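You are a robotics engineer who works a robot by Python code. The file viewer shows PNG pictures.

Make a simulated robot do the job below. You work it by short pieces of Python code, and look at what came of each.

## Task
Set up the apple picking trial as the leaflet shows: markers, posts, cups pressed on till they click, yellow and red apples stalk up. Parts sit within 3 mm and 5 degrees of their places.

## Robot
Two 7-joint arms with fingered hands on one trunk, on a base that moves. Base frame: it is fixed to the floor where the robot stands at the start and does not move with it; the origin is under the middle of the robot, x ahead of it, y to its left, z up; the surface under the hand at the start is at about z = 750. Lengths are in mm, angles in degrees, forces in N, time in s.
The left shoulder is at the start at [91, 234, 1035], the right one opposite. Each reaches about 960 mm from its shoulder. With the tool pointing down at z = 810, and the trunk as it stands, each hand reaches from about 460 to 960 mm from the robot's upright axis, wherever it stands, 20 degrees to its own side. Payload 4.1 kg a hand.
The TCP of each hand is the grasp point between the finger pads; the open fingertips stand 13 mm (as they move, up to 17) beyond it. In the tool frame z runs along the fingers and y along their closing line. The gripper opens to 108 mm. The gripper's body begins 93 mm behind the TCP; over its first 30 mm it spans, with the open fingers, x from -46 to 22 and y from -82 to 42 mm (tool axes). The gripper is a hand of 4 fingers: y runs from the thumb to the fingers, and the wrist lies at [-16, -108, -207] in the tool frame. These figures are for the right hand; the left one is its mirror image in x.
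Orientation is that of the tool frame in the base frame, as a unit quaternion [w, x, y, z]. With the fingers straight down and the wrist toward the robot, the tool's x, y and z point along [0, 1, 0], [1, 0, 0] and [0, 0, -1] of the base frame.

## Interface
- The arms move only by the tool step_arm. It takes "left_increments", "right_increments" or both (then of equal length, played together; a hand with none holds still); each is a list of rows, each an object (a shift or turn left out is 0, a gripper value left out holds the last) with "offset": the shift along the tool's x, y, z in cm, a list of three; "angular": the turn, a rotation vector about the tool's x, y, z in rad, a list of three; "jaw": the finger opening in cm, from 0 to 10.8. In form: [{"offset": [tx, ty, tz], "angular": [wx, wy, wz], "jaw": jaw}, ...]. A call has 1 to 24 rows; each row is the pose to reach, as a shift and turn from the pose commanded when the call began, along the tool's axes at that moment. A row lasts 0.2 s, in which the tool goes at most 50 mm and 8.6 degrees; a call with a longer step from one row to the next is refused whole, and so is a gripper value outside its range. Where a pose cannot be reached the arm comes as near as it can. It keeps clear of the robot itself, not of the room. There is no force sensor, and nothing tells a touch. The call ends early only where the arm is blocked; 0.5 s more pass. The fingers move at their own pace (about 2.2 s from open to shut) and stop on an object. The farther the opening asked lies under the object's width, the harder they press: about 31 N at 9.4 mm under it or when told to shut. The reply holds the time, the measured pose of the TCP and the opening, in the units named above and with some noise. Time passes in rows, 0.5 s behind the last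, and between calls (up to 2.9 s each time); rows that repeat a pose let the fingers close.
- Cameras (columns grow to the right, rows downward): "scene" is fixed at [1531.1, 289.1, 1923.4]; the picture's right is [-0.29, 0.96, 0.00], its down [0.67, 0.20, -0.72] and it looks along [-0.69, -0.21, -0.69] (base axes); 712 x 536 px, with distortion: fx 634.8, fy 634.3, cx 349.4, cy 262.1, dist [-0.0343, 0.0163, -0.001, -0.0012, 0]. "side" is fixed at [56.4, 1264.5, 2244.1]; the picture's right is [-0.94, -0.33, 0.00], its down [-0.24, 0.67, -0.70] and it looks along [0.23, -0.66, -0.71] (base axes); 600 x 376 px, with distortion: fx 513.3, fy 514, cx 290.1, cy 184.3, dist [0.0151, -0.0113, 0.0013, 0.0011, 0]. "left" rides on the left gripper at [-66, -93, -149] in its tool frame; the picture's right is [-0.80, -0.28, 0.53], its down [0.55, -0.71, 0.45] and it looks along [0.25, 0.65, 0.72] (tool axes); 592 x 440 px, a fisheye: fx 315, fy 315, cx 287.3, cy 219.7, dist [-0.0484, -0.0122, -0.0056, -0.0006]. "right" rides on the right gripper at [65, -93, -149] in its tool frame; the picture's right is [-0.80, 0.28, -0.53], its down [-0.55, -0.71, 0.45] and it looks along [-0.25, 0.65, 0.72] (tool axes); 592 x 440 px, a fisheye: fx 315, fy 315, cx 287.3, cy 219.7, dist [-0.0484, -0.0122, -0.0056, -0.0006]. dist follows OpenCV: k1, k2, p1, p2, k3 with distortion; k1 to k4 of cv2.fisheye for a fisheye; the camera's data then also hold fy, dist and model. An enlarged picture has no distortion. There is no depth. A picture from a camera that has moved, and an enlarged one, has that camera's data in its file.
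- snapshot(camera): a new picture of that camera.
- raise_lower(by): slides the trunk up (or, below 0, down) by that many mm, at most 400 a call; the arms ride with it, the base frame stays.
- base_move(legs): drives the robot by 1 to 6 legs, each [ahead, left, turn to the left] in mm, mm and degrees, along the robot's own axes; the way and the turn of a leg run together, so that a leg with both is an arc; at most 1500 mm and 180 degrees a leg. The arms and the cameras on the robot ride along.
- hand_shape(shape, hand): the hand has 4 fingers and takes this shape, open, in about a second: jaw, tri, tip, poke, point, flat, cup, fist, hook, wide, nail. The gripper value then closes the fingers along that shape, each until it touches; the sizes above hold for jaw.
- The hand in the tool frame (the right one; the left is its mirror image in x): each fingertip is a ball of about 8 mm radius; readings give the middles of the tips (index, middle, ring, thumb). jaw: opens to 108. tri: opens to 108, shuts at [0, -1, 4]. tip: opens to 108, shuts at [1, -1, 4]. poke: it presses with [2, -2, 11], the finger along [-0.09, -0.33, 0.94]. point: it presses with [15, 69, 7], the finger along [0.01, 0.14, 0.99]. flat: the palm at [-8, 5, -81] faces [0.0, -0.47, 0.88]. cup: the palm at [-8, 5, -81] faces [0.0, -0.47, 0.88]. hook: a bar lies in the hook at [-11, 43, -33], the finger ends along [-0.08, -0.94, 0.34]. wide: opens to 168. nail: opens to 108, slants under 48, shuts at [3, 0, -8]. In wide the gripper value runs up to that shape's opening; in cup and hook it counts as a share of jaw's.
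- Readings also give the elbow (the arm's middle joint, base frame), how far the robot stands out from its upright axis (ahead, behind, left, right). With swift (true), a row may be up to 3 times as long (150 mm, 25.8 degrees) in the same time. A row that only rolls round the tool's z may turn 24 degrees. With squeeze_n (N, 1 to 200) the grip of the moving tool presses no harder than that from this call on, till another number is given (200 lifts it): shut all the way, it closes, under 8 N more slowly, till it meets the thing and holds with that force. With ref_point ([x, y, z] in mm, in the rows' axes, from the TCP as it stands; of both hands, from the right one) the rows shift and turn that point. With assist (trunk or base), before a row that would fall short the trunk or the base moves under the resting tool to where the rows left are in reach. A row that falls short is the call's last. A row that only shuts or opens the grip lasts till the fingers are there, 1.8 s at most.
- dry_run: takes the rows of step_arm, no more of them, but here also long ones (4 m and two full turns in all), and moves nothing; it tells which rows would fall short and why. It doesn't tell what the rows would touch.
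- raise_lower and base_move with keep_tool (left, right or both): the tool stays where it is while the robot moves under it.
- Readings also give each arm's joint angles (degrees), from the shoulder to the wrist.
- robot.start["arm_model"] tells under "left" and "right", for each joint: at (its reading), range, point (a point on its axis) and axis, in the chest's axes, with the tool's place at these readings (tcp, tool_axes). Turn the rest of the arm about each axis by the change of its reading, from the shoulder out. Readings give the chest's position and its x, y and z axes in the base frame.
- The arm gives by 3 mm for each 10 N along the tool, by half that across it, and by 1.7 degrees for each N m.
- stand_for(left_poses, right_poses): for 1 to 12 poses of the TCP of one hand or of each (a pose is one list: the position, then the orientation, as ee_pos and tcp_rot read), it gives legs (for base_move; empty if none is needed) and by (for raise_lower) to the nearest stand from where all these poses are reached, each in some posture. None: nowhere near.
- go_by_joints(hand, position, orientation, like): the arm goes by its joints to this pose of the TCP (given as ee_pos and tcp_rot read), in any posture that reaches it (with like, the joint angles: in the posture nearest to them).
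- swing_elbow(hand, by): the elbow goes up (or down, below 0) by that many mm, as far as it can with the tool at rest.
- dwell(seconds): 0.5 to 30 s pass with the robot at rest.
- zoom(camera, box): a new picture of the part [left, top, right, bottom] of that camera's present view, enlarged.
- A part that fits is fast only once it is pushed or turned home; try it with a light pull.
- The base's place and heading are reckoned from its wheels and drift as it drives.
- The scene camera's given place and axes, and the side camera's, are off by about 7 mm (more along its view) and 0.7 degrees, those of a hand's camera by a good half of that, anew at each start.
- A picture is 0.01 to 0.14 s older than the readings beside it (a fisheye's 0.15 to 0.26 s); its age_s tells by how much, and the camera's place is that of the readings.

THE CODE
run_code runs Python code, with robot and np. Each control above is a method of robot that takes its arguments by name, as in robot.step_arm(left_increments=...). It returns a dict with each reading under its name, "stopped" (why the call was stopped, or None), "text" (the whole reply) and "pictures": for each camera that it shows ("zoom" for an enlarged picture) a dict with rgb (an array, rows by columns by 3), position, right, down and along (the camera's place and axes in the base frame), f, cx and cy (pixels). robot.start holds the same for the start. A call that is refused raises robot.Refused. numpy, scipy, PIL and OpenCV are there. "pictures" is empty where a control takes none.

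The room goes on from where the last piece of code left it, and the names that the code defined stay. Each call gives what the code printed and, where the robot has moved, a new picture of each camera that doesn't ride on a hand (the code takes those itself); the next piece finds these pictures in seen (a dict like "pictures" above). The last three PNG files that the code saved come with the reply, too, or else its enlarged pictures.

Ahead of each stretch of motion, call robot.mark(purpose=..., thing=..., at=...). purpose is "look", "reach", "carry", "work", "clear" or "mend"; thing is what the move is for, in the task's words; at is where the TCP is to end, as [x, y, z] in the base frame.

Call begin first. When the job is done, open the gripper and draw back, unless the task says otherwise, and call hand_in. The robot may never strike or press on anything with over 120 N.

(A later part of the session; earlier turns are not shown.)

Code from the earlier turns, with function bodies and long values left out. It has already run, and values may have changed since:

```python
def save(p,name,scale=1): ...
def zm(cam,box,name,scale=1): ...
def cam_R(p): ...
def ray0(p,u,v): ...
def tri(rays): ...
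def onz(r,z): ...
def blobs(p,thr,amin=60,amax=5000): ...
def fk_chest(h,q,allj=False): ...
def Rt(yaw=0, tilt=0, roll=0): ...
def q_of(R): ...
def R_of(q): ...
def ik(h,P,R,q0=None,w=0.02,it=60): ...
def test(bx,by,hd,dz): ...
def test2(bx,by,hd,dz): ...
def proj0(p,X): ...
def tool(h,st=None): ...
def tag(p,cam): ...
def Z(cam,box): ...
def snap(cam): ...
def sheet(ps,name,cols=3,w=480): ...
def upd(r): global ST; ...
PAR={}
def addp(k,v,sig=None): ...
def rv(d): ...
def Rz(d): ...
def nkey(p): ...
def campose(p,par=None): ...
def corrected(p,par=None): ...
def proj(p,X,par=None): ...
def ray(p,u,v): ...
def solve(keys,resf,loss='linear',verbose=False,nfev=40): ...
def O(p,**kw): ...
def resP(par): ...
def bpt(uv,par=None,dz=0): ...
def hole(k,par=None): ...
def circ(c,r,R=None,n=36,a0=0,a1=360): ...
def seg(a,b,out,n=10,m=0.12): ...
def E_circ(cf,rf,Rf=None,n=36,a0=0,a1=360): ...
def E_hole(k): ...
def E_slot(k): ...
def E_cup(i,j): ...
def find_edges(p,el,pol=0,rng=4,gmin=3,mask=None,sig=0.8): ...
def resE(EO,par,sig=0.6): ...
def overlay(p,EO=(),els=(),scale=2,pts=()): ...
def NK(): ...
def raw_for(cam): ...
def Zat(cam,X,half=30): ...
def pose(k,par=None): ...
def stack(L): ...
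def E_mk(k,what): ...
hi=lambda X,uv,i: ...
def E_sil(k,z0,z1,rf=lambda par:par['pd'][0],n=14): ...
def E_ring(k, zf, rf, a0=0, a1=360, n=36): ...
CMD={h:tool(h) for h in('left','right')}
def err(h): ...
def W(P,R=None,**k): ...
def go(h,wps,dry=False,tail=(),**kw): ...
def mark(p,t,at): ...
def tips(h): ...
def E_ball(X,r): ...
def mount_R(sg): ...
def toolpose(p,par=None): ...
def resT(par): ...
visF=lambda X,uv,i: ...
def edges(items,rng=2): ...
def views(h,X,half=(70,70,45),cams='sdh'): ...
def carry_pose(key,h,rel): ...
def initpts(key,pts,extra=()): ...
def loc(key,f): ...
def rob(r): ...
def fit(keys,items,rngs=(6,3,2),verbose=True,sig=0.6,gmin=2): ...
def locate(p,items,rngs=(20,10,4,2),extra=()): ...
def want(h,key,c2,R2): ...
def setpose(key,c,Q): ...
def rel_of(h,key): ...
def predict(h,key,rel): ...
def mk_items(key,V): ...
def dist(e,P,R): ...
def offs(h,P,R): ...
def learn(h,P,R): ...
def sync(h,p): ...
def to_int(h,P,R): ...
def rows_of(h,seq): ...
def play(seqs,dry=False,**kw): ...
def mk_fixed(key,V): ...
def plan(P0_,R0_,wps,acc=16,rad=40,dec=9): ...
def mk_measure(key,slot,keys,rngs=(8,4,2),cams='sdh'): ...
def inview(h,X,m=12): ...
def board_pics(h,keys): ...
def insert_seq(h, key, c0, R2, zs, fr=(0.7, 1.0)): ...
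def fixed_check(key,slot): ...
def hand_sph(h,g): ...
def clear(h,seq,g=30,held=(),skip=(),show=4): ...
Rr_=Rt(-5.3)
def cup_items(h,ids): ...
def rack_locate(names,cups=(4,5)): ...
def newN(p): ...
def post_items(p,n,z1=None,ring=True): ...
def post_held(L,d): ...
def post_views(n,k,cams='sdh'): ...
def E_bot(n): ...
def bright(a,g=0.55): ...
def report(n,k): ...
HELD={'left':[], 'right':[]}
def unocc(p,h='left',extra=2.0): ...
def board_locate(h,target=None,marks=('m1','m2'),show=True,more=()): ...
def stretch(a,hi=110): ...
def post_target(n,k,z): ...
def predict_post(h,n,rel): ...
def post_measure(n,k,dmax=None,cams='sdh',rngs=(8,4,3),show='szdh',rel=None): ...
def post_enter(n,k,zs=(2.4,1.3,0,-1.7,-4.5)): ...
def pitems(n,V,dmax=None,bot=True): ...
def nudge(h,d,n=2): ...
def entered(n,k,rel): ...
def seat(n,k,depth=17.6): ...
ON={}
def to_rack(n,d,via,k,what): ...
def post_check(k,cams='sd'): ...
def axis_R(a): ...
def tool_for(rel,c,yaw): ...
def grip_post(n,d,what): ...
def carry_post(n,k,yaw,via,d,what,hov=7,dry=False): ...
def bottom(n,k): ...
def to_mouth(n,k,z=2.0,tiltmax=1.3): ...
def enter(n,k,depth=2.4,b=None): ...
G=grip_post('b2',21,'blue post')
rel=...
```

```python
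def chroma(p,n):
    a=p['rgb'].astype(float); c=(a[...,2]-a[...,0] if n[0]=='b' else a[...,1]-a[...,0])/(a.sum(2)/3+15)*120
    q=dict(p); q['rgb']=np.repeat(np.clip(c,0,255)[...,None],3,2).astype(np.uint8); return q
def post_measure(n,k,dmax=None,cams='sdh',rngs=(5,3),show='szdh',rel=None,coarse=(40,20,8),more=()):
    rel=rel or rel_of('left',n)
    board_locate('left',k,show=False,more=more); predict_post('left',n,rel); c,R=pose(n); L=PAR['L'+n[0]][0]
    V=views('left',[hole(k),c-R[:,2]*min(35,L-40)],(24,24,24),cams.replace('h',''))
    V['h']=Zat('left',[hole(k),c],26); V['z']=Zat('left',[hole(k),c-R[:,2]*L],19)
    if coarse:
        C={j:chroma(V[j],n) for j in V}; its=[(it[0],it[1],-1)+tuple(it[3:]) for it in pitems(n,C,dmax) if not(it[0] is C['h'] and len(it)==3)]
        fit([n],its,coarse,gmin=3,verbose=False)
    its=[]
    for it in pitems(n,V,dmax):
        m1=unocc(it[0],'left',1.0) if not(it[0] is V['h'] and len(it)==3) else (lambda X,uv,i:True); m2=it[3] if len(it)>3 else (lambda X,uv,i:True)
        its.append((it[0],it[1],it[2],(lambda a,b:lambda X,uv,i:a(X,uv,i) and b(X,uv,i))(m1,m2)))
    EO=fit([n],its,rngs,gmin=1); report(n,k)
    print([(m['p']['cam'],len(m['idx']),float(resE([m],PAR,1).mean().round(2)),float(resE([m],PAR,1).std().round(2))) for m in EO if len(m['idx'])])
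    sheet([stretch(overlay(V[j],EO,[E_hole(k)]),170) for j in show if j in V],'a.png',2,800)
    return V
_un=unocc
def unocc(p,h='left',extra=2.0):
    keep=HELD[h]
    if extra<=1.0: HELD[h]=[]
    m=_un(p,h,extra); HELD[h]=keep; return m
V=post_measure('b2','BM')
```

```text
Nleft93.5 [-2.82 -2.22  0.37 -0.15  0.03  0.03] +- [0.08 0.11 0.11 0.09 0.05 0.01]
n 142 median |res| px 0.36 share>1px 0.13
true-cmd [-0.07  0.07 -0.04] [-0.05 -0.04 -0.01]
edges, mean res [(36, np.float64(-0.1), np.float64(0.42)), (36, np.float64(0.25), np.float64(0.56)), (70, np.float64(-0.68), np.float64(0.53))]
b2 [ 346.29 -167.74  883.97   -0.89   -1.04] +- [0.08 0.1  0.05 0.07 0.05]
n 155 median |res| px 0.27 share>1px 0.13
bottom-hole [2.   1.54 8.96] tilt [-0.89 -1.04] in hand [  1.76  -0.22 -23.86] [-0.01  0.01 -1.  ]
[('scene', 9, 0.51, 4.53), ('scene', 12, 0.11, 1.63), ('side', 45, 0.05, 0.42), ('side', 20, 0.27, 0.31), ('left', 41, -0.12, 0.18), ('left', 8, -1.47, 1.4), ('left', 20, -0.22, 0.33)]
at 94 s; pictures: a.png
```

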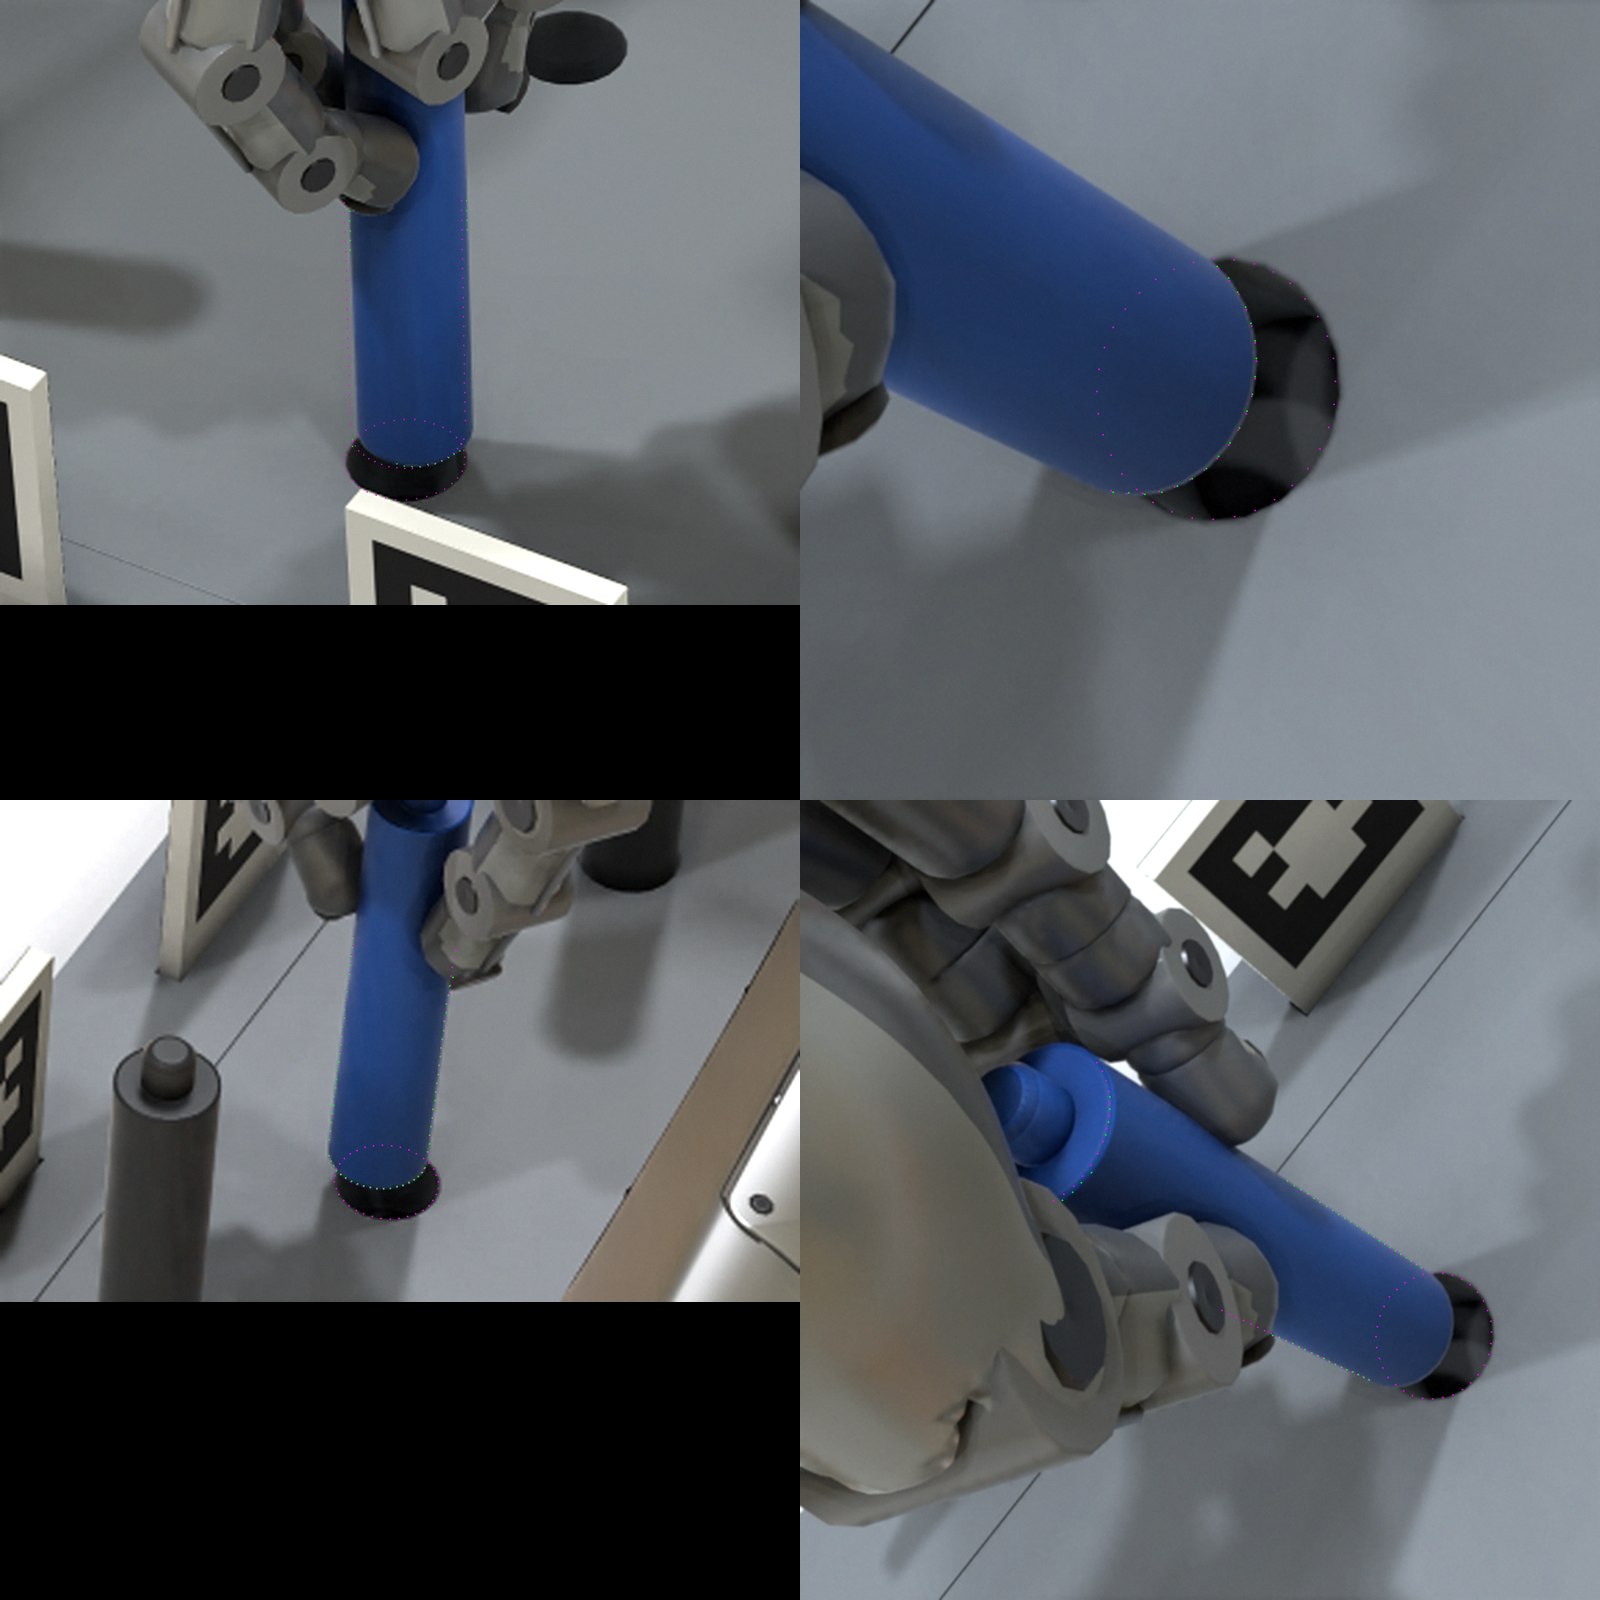

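```python
rel=rel_of('left','b2'); PAR['b2'][1]+=0.6
to_mouth('b2','BM',2.5,tiltmax=1.5)
V=post_measure('b2','BM',rel=rel,coarse=(16,8),show='szd')
```

```text
t=94.6 left n=3 at [ 345.5 -170.   851.4] err [ 1.64  2.07 -2.3 ] [0.29 0.09 0.08] grip 8.6 q [ 55  27 -78 117  23 -74  67]
Nleft94.6 [-1.86 -2.58 -0.49 -0.25  0.01 -0.14] +- [0.07 0.1  0.12 0.09 0.05 0.01]
n 135 median |res| px 0.35 share>1px 0.19
true-cmd [ 0.01  1.22 -0.86] [-0.05  0.    0.01]
edges, mean res [(36, np.float64(-0.09), np.float64(0.48)), (36, np.float64(0.2), np.float64(0.58)), (63, np.float64(-0.61), np.float64(0.66))]
b2 [ 343.86 -168.99  877.76   -0.39   -0.71] +- [0.06 0.07 0.04 0.05 0.04]
n 198 median |res| px 0.32 share>1px 0.06
bottom-hole [-1.01  1.17  2.72] tilt [-0.39 -0.71] in hand [  1.21  -0.34 -24.96] [-0.01  0.02 -1.  ]
[('scene', 47, -0.05, 0.61), ('scene', 20, 0.15, 0.36), ('side', 43, -0.1, 0.6), ('side', 16, 0.04, 1.03), ('left', 41, 0.07, 0.44), ('left', 11, -0.6, 0.79), ('left', 20, -0.05, 0.68)]
at 95 s; pictures: scene, side, a.png
```

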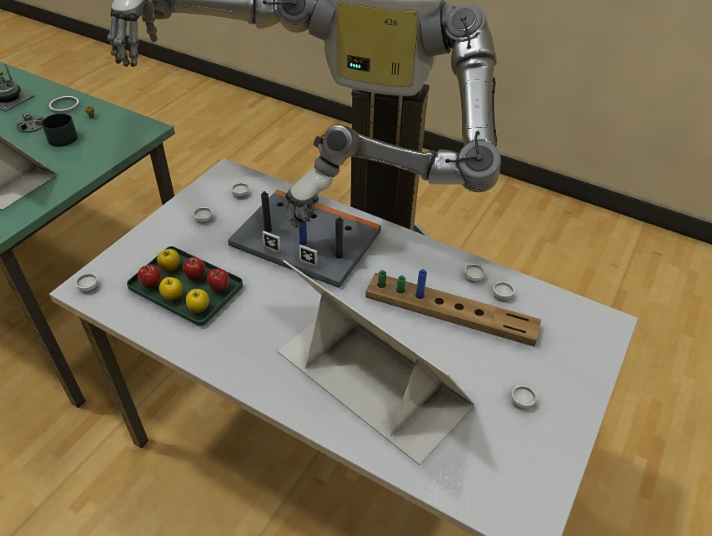

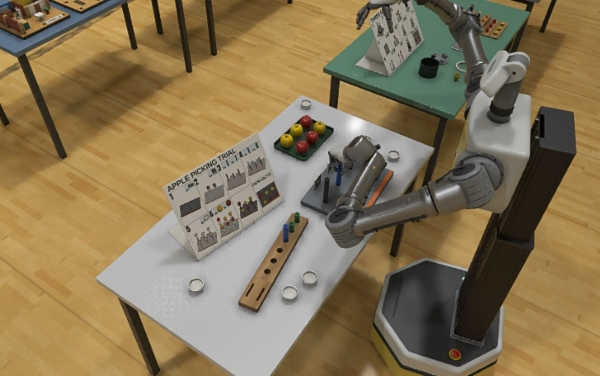

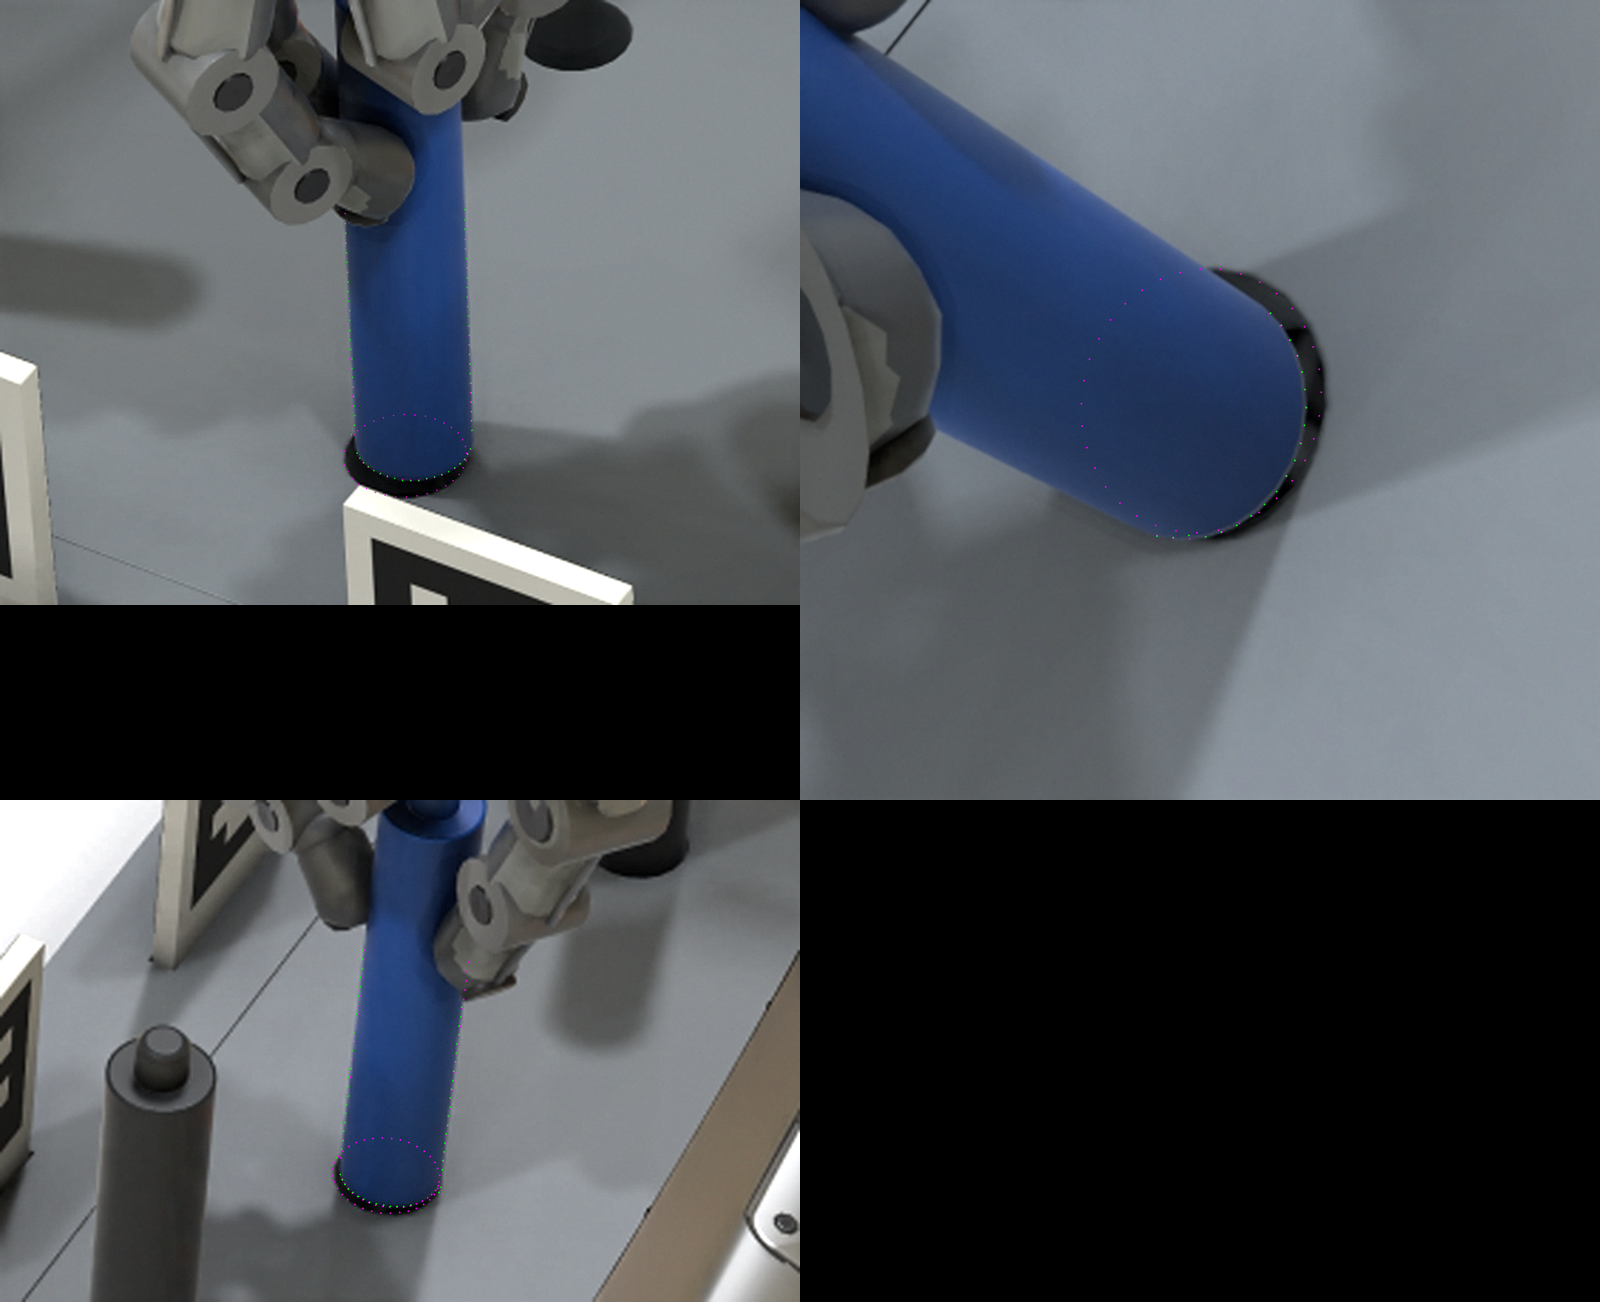

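```python
enter('b2','BM')
```

```text
t=96.1 left n=5 at [ 348.5 -172.1  846.4] err [ 3.63 -0.07 -1.31] [0.34 0.09 0.06] grip 8.7 q [ 55  27 -78 116  23 -73  67]
Nleft96.1 [-2.24 -1.68  0.25 -0.11  0.04 -0.05] +- [0.07 0.09 0.1  0.09 0.05 0.01]
n 136 median |res| px 0.3 share>1px 0.14
true-cmd [ 0.79 -1.6  -0.91] [ 0.1   0.12 -0.02]
edges, mean res [(36, np.float64(-0.11), np.float64(0.41)), (36, np.float64(0.21), np.float64(0.56)), (64, np.float64(-0.6), np.float64(0.68))]
at 96 s; pictures: scene, side, a.png
```

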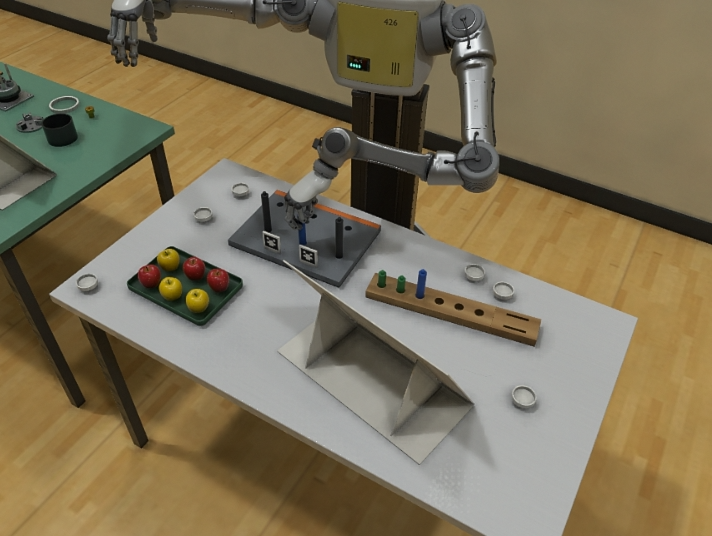

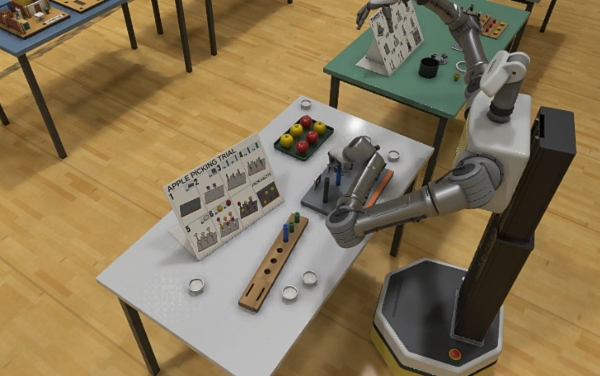

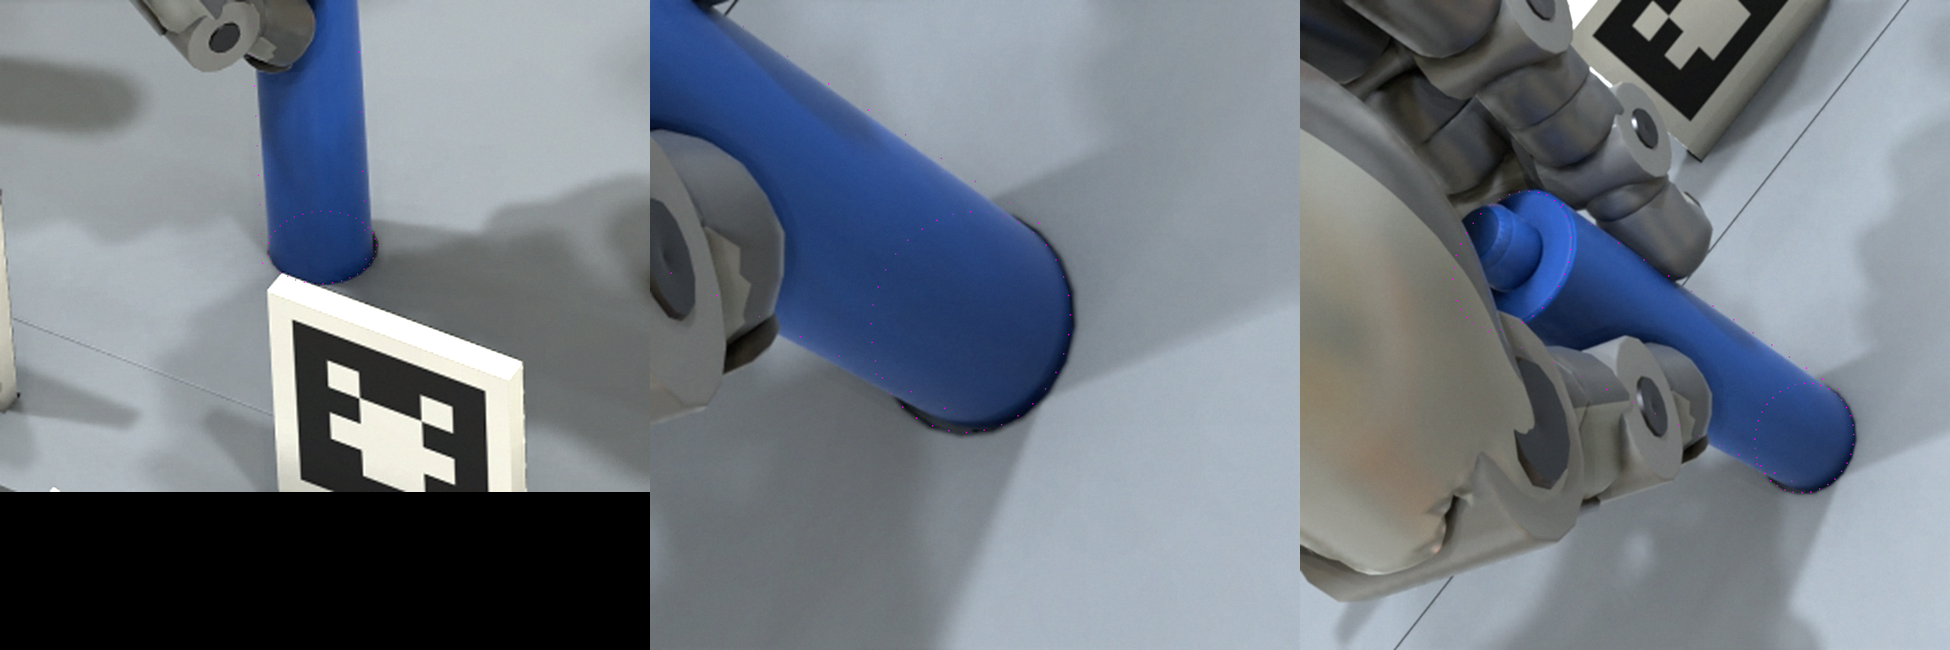

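```python
seat('b2','BM')
def to_rack(n,d,via,k,what,lift=85):
    P,Q=CMD['left']; G=PAR[n][:3]+Rr_@[0,-0.8,0]+[0,0,-d]
    seq=[(P,Q,3.8)]+plan(P,Q,[W(P+[0,0,lift],v=30,r=35,jaw=3.8)]+via+[W(G+[0,0,d+70],Rr_,r=35,jaw=3.8),W(G+[0,0,d+28],v=30)])
    assert clear('left',seq,38,skip=[k])>8
    mark('reach',what,G); play({'left':seq})
to_rack('b1',21,[W([375,-20,960],Rt(-20),r=60)],'BM','blue post',lift=115)
post_check('BM'); rack_locate(['b1','g2','g1'])
```

```text
t=97.4 left n=4 at [ 348.1 -169.2  833. ] err [2.3  3.34 0.49] [ 0.46 -0.61  0.09] grip 8.3 q [ 54  26 -79 115  22 -73  66]
18 rows, clearance [('b1', (15.3, 0)), ('sR', (21.6, 6)), ('sL', (35.3, 6)), ('BL', (41.1, 15))]
t=102.4 left n=18 at [449.  169.4 880.9] err [ 2.28 -0.2  -3.3 ] [ 0.18  0.48 -0.05] grip 39.6 q [ 44  62 -60 119  34 -66  66]
BM top-hole [-0.33  0.25 81.94] tilt [-0.02  0.24] [28, 35, 28, 36]
Nleft102.4 [-1.52 -2.99  1.22 -0.09 -0.04  0.07] +- [0.11 0.07 0.1  0.06 0.08 0.03]
n 185 median |res| px 0.36 share>1px 0.19
true-cmd [ 0.98 -1.93 -1.95] [0.14 0.25 0.05]
at 102 s; pictures: scene, side, a.png, b.png
```

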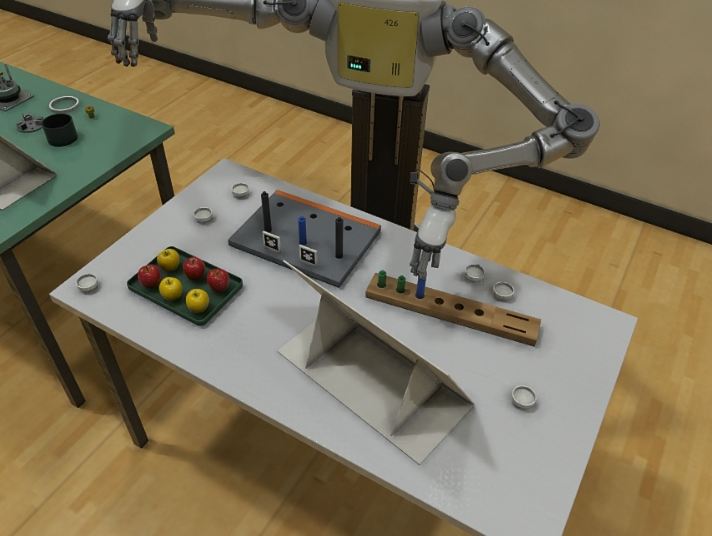

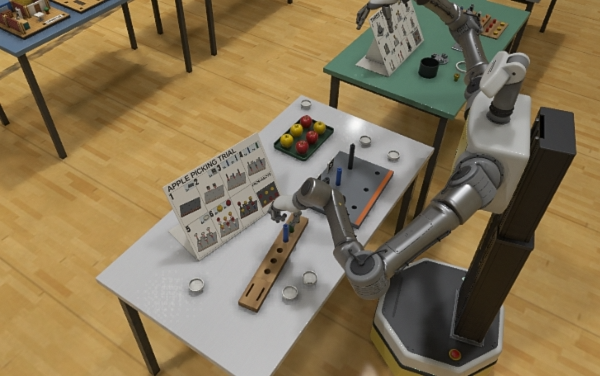

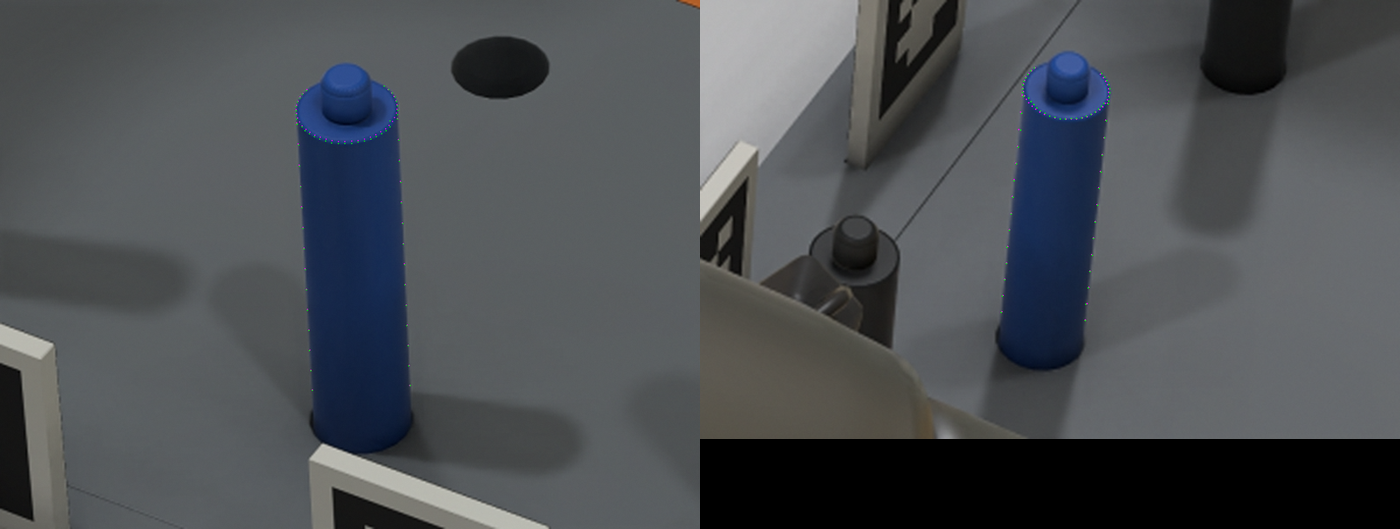

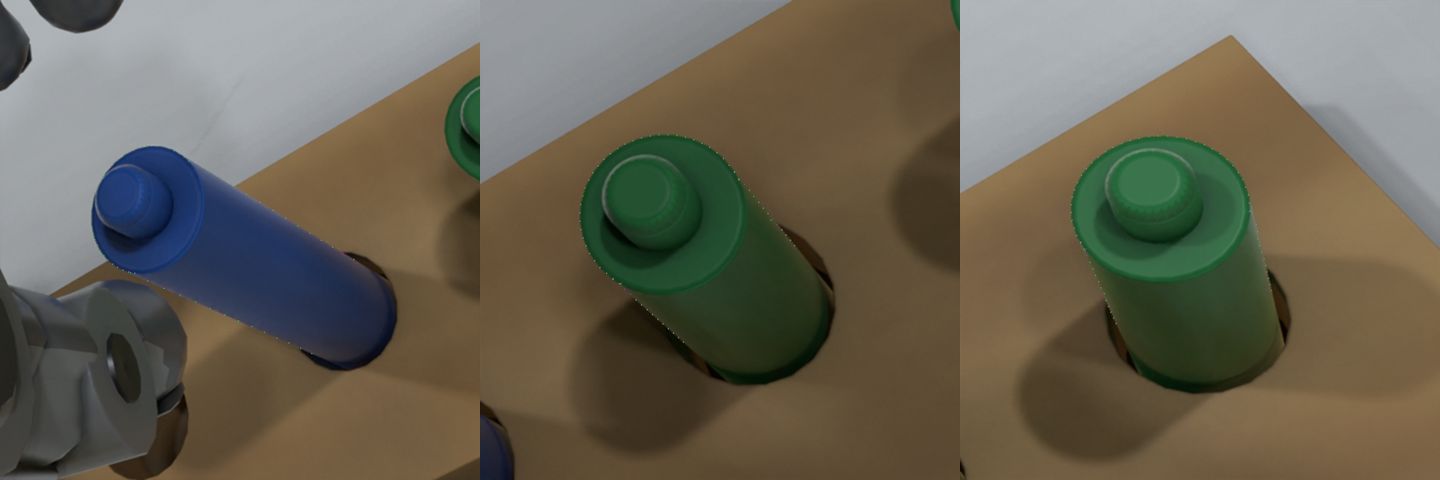

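```python
def placed_items(h,skip=()):
    its=[]
    for k,n in ON.items():
        if k in skip: continue
        c=PAR[n][:3]
        if inview(h,c) and inview(h,hole(k)):
            p=Zat(h,[c,hole(k)],22); its+=post_items(p,n,ring=k not in CUPON)
    return its
CUPON={}; LOOSE=[1,2,3,4,5,6]
def more_items(h): return placed_items(h)+cup_items(h,[i for i in LOOSE if np.linalg.norm(PAR['c%d'%i]-CMD[h][0][:2])<330])
RELP=(np.array([0.2,0.6,-22.]),axis_R([-0.005,0.022,-1]))
G=grip_post('b1',21,'blue post')
via=[W(G+[0,0,75],r=30),W([375,135,925],Rt(-12),r=50),W([262,-40,925],Rt(-33),r=70)]
carry_post('b1','FR',-45,via,21,'blue post',dry=True)
rel=carry_post('b1','FR',-45,via,21,'blue post')
save(raw_for('left'),'c.png',1.3); save(Zat('side',[hole('FR'),hole('FR')+[0,0,100]],24),'b.png')
V=post_measure('b1','FR',cams='sh',rel=rel,more=more_items('left'))
```

```text
t=105.2 left n=6 at [447.7 172.5 834. ] err [ 0.98  2.9  -1.2 ] [-0.08 -0.08  0.11] grip 10.9 q [ 40  60 -62 115  28 -62  67]
[[-9.5, 12.2, 5.0], [8.6, 10.9, 4.3], [27.1, -8.3, -59.6], [0.6, -17.8, 3.7]]
20 rows, clearance [('g2', (25.7, 0)), ('BR', (44.8, 12)), ('BL', (54.2, 6)), ('g1', (68.8, 33))]
20 rows; ['every row is in reach']
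20 rows, clearance [('g2', (25.7, 0)), ('BR', (44.8, 12)), ('BL', (54.2, 6)), ('g1', (68.8, 33))]
t=109.7 left n=20 at [ 213.5 -284.1  857.8] err [ 2.84  2.8  -2.24] [ 0.02 -0.01 -0.23] grip 6.3 q [ 48   7 -80 118  15 -89  62]
[[-11.1, 12.5, 4.9], [9.6, 9.1, 4.4], [27.6, -4.3, -70.9], [0.1, -14.4, 2.2]]
Nleft109.7 [-4.32 -1.    0.45 -0.02 -0.1  -0.14] +- [0.08 0.09 0.04 0.03 0.04 0.02]
n 166 median |res| px 0.16 share>1px 0.01
true-cmd [-0.63  1.01 -0.63] [ 0.04 -0.21 -0.35]
edges, mean res [(36, np.float64(-0.06), np.float64(0.45)), (36, np.float64(0.2), np.float64(0.21)), (36, np.float64(-0.06), np.float64(0.15)), (22, np.float64(0.23), np.float64(0.19)), (36, np.float64(-0.03), np.float64(0.19))]
b1 [ 208.7  -288.    881.64    0.59    0.64] +- [0.06 0.07 0.05 0.05 0.04]
n 140 median |res| px 0.62 share>1px 0.21
bottom-hole [-3.37 -0.21  6.61] tilt [0.59 0.64] in hand [ -2.48   1.11 -22.21] [-0.    0.04 -1.  ]
[('scene', 46, 0.55, 0.57), ('scene', 20, 0.13, 0.81), ('left', 44, -0.35, 0.77), ('left', 10, -0.68, 1.24), ('left', 20, -0.22, 0.55)]
at 110 s; pictures: scene, side, c.png, b.png, a.png
```

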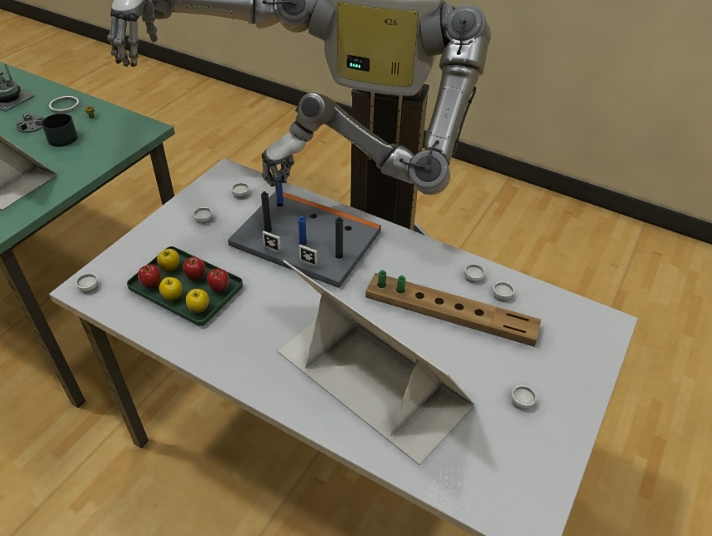

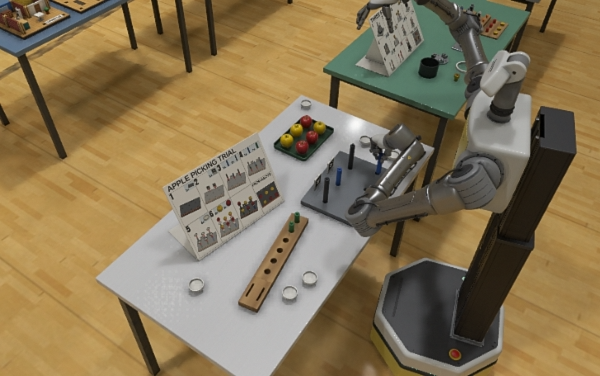

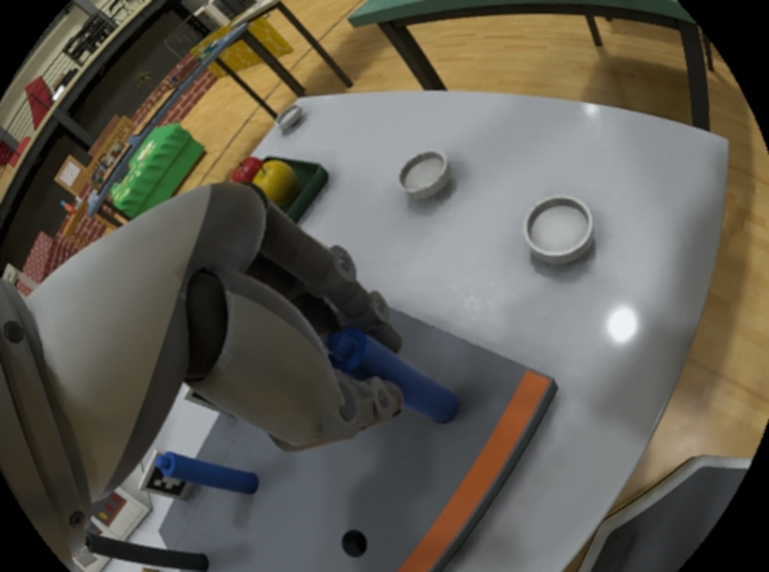

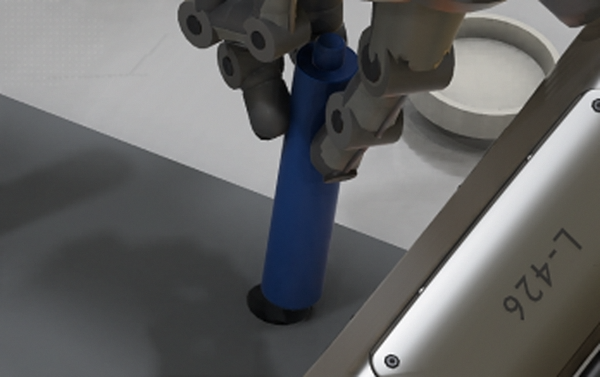

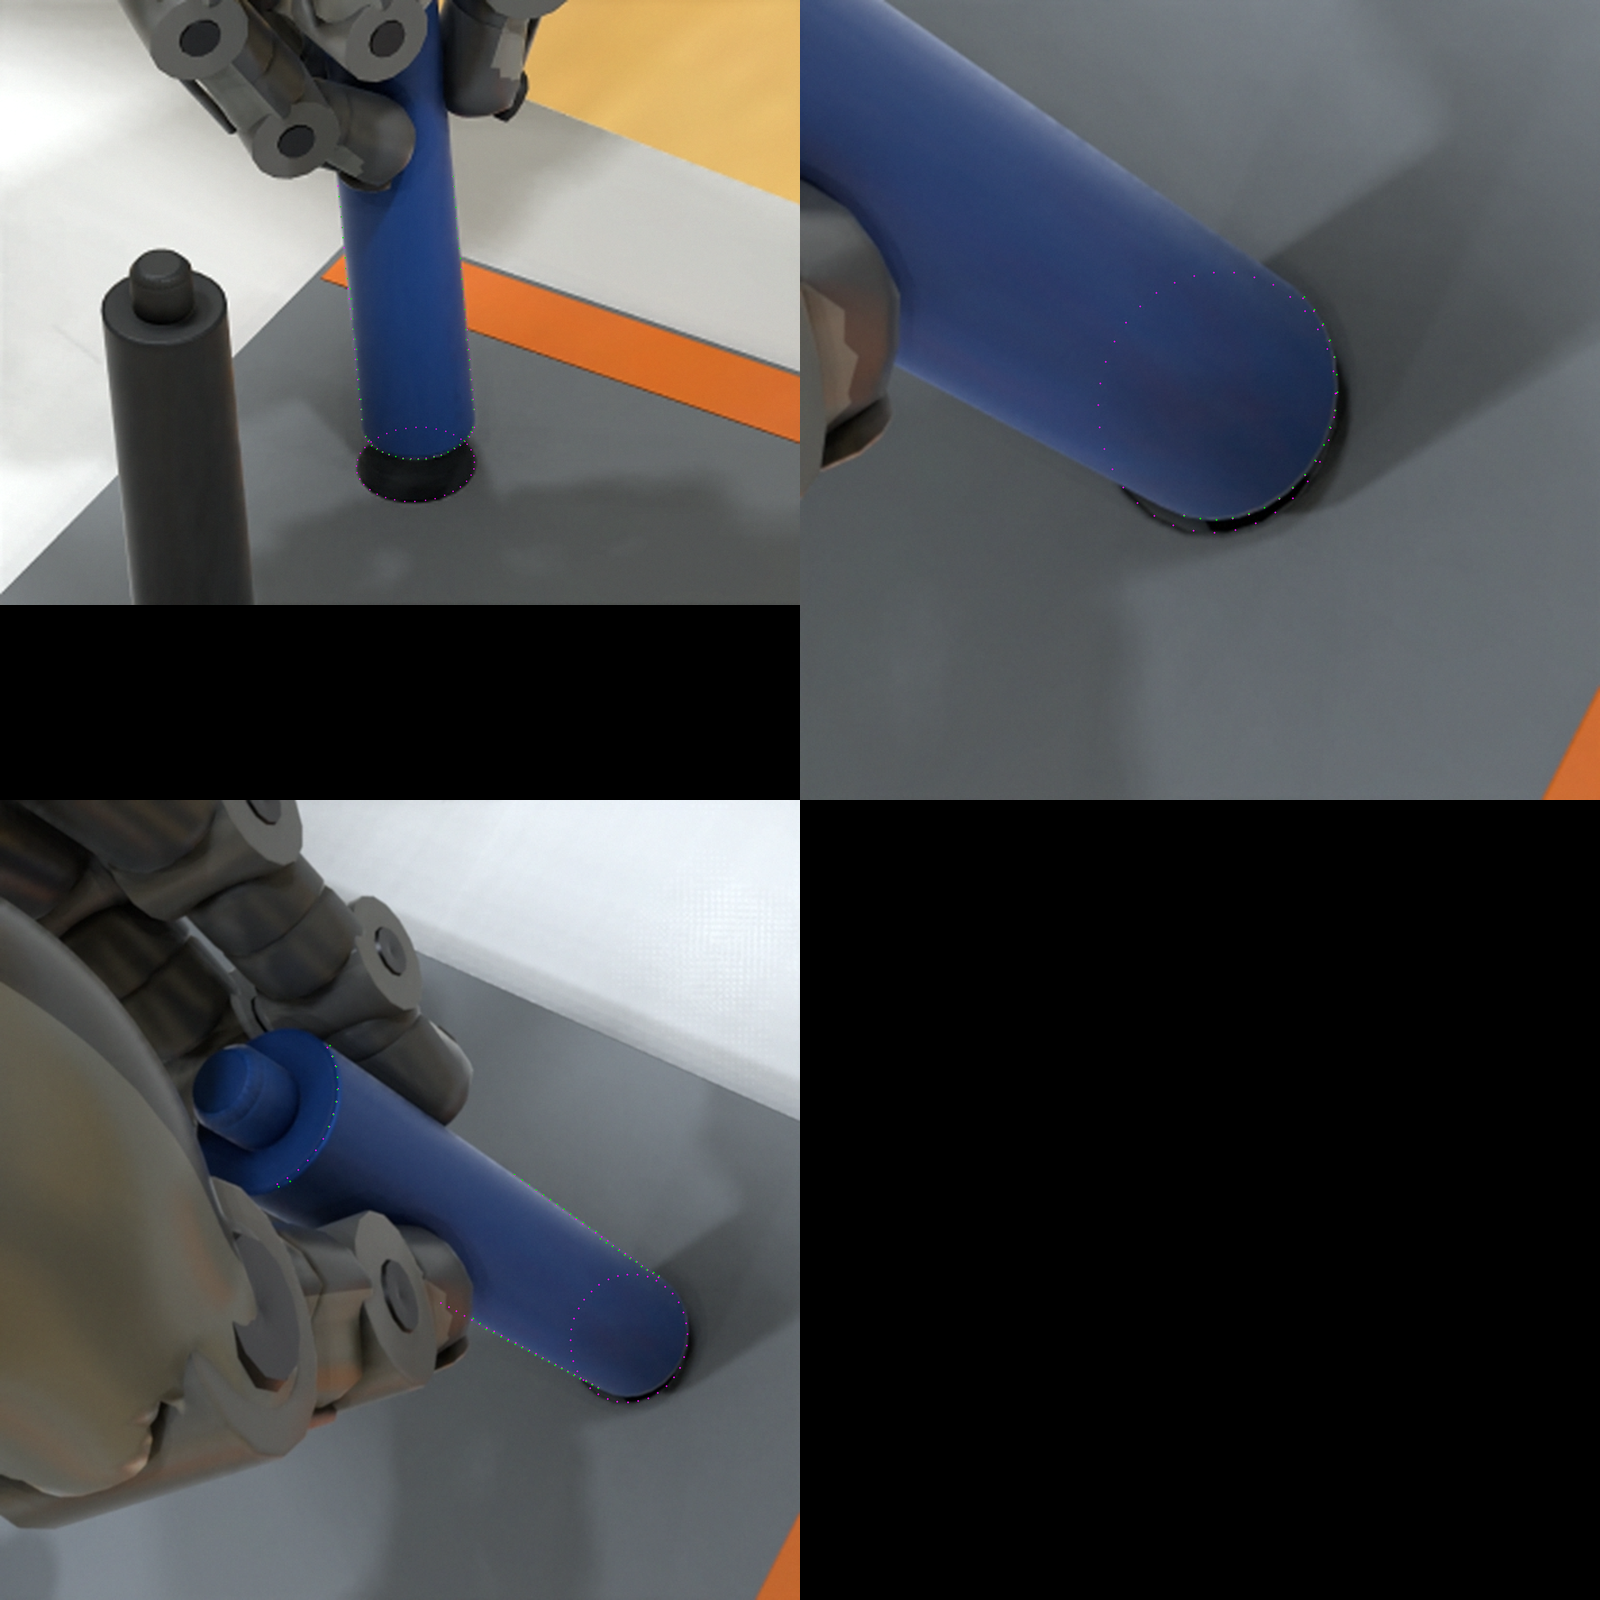

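```python
rel=to_mouth('b1','FR',2.5,tiltmax=1.5)
V=post_measure('b1','FR',rel=rel,coarse=(16,8),show='szd',more=more_items('left'))
```

```text
t=110.8 left n=3 at [ 217.2 -284.2  853.8] err [ 3.79  1.47 -1.5 ] [-0.02  0.2   0.12] grip 5.8 q [ 48   7 -80 117  15 -88  61]
Nleft110.8 [-2.86 -2.07  0.87 -0.04 -0.12 -0.05] +- [0.06 0.07 0.04 0.02 0.03 0.01]
n 177 median |res| px 0.18 share>1px 0.03
true-cmd [-0.09 -0.14  0.3 ] [-0.04  0.    0.03]
edges, mean res [(36, np.float64(-0.09), np.float64(0.55)), (11, np.float64(-0.02), np.float64(1.05)), (36, np.float64(0.14), np.float64(0.1)), (36, np.float64(-0.13), np.float64(0.14)), (22, np.float64(0.31), np.float64(0.16)), (36, np.float64(-0.01), np.float64(0.15))]
b1 [ 211.43 -288.01  878.05   -0.05    0.28] +- [0.06 0.07 0.05 0.05 0.04]
n 204 median |res| px 0.6 share>1px 0.29
bottom-hole [-0.03 -1.34  3.01] tilt [-0.05  0.28] in hand [ -2.94   0.78 -22.44] [ 0.    0.03 -1.  ]
[('scene', 47, 0.75, 0.79), ('scene', 20, -0.64, 1.09), ('side', 44, 0.23, 0.55), ('side', 20, 0.5, 1.05), ('left', 44, -0.24, 0.94), ('left', 9, -0.69, 1.28), ('left', 20, -0.19, 0.44)]
at 111 s; pictures: scene, side, a.png
```

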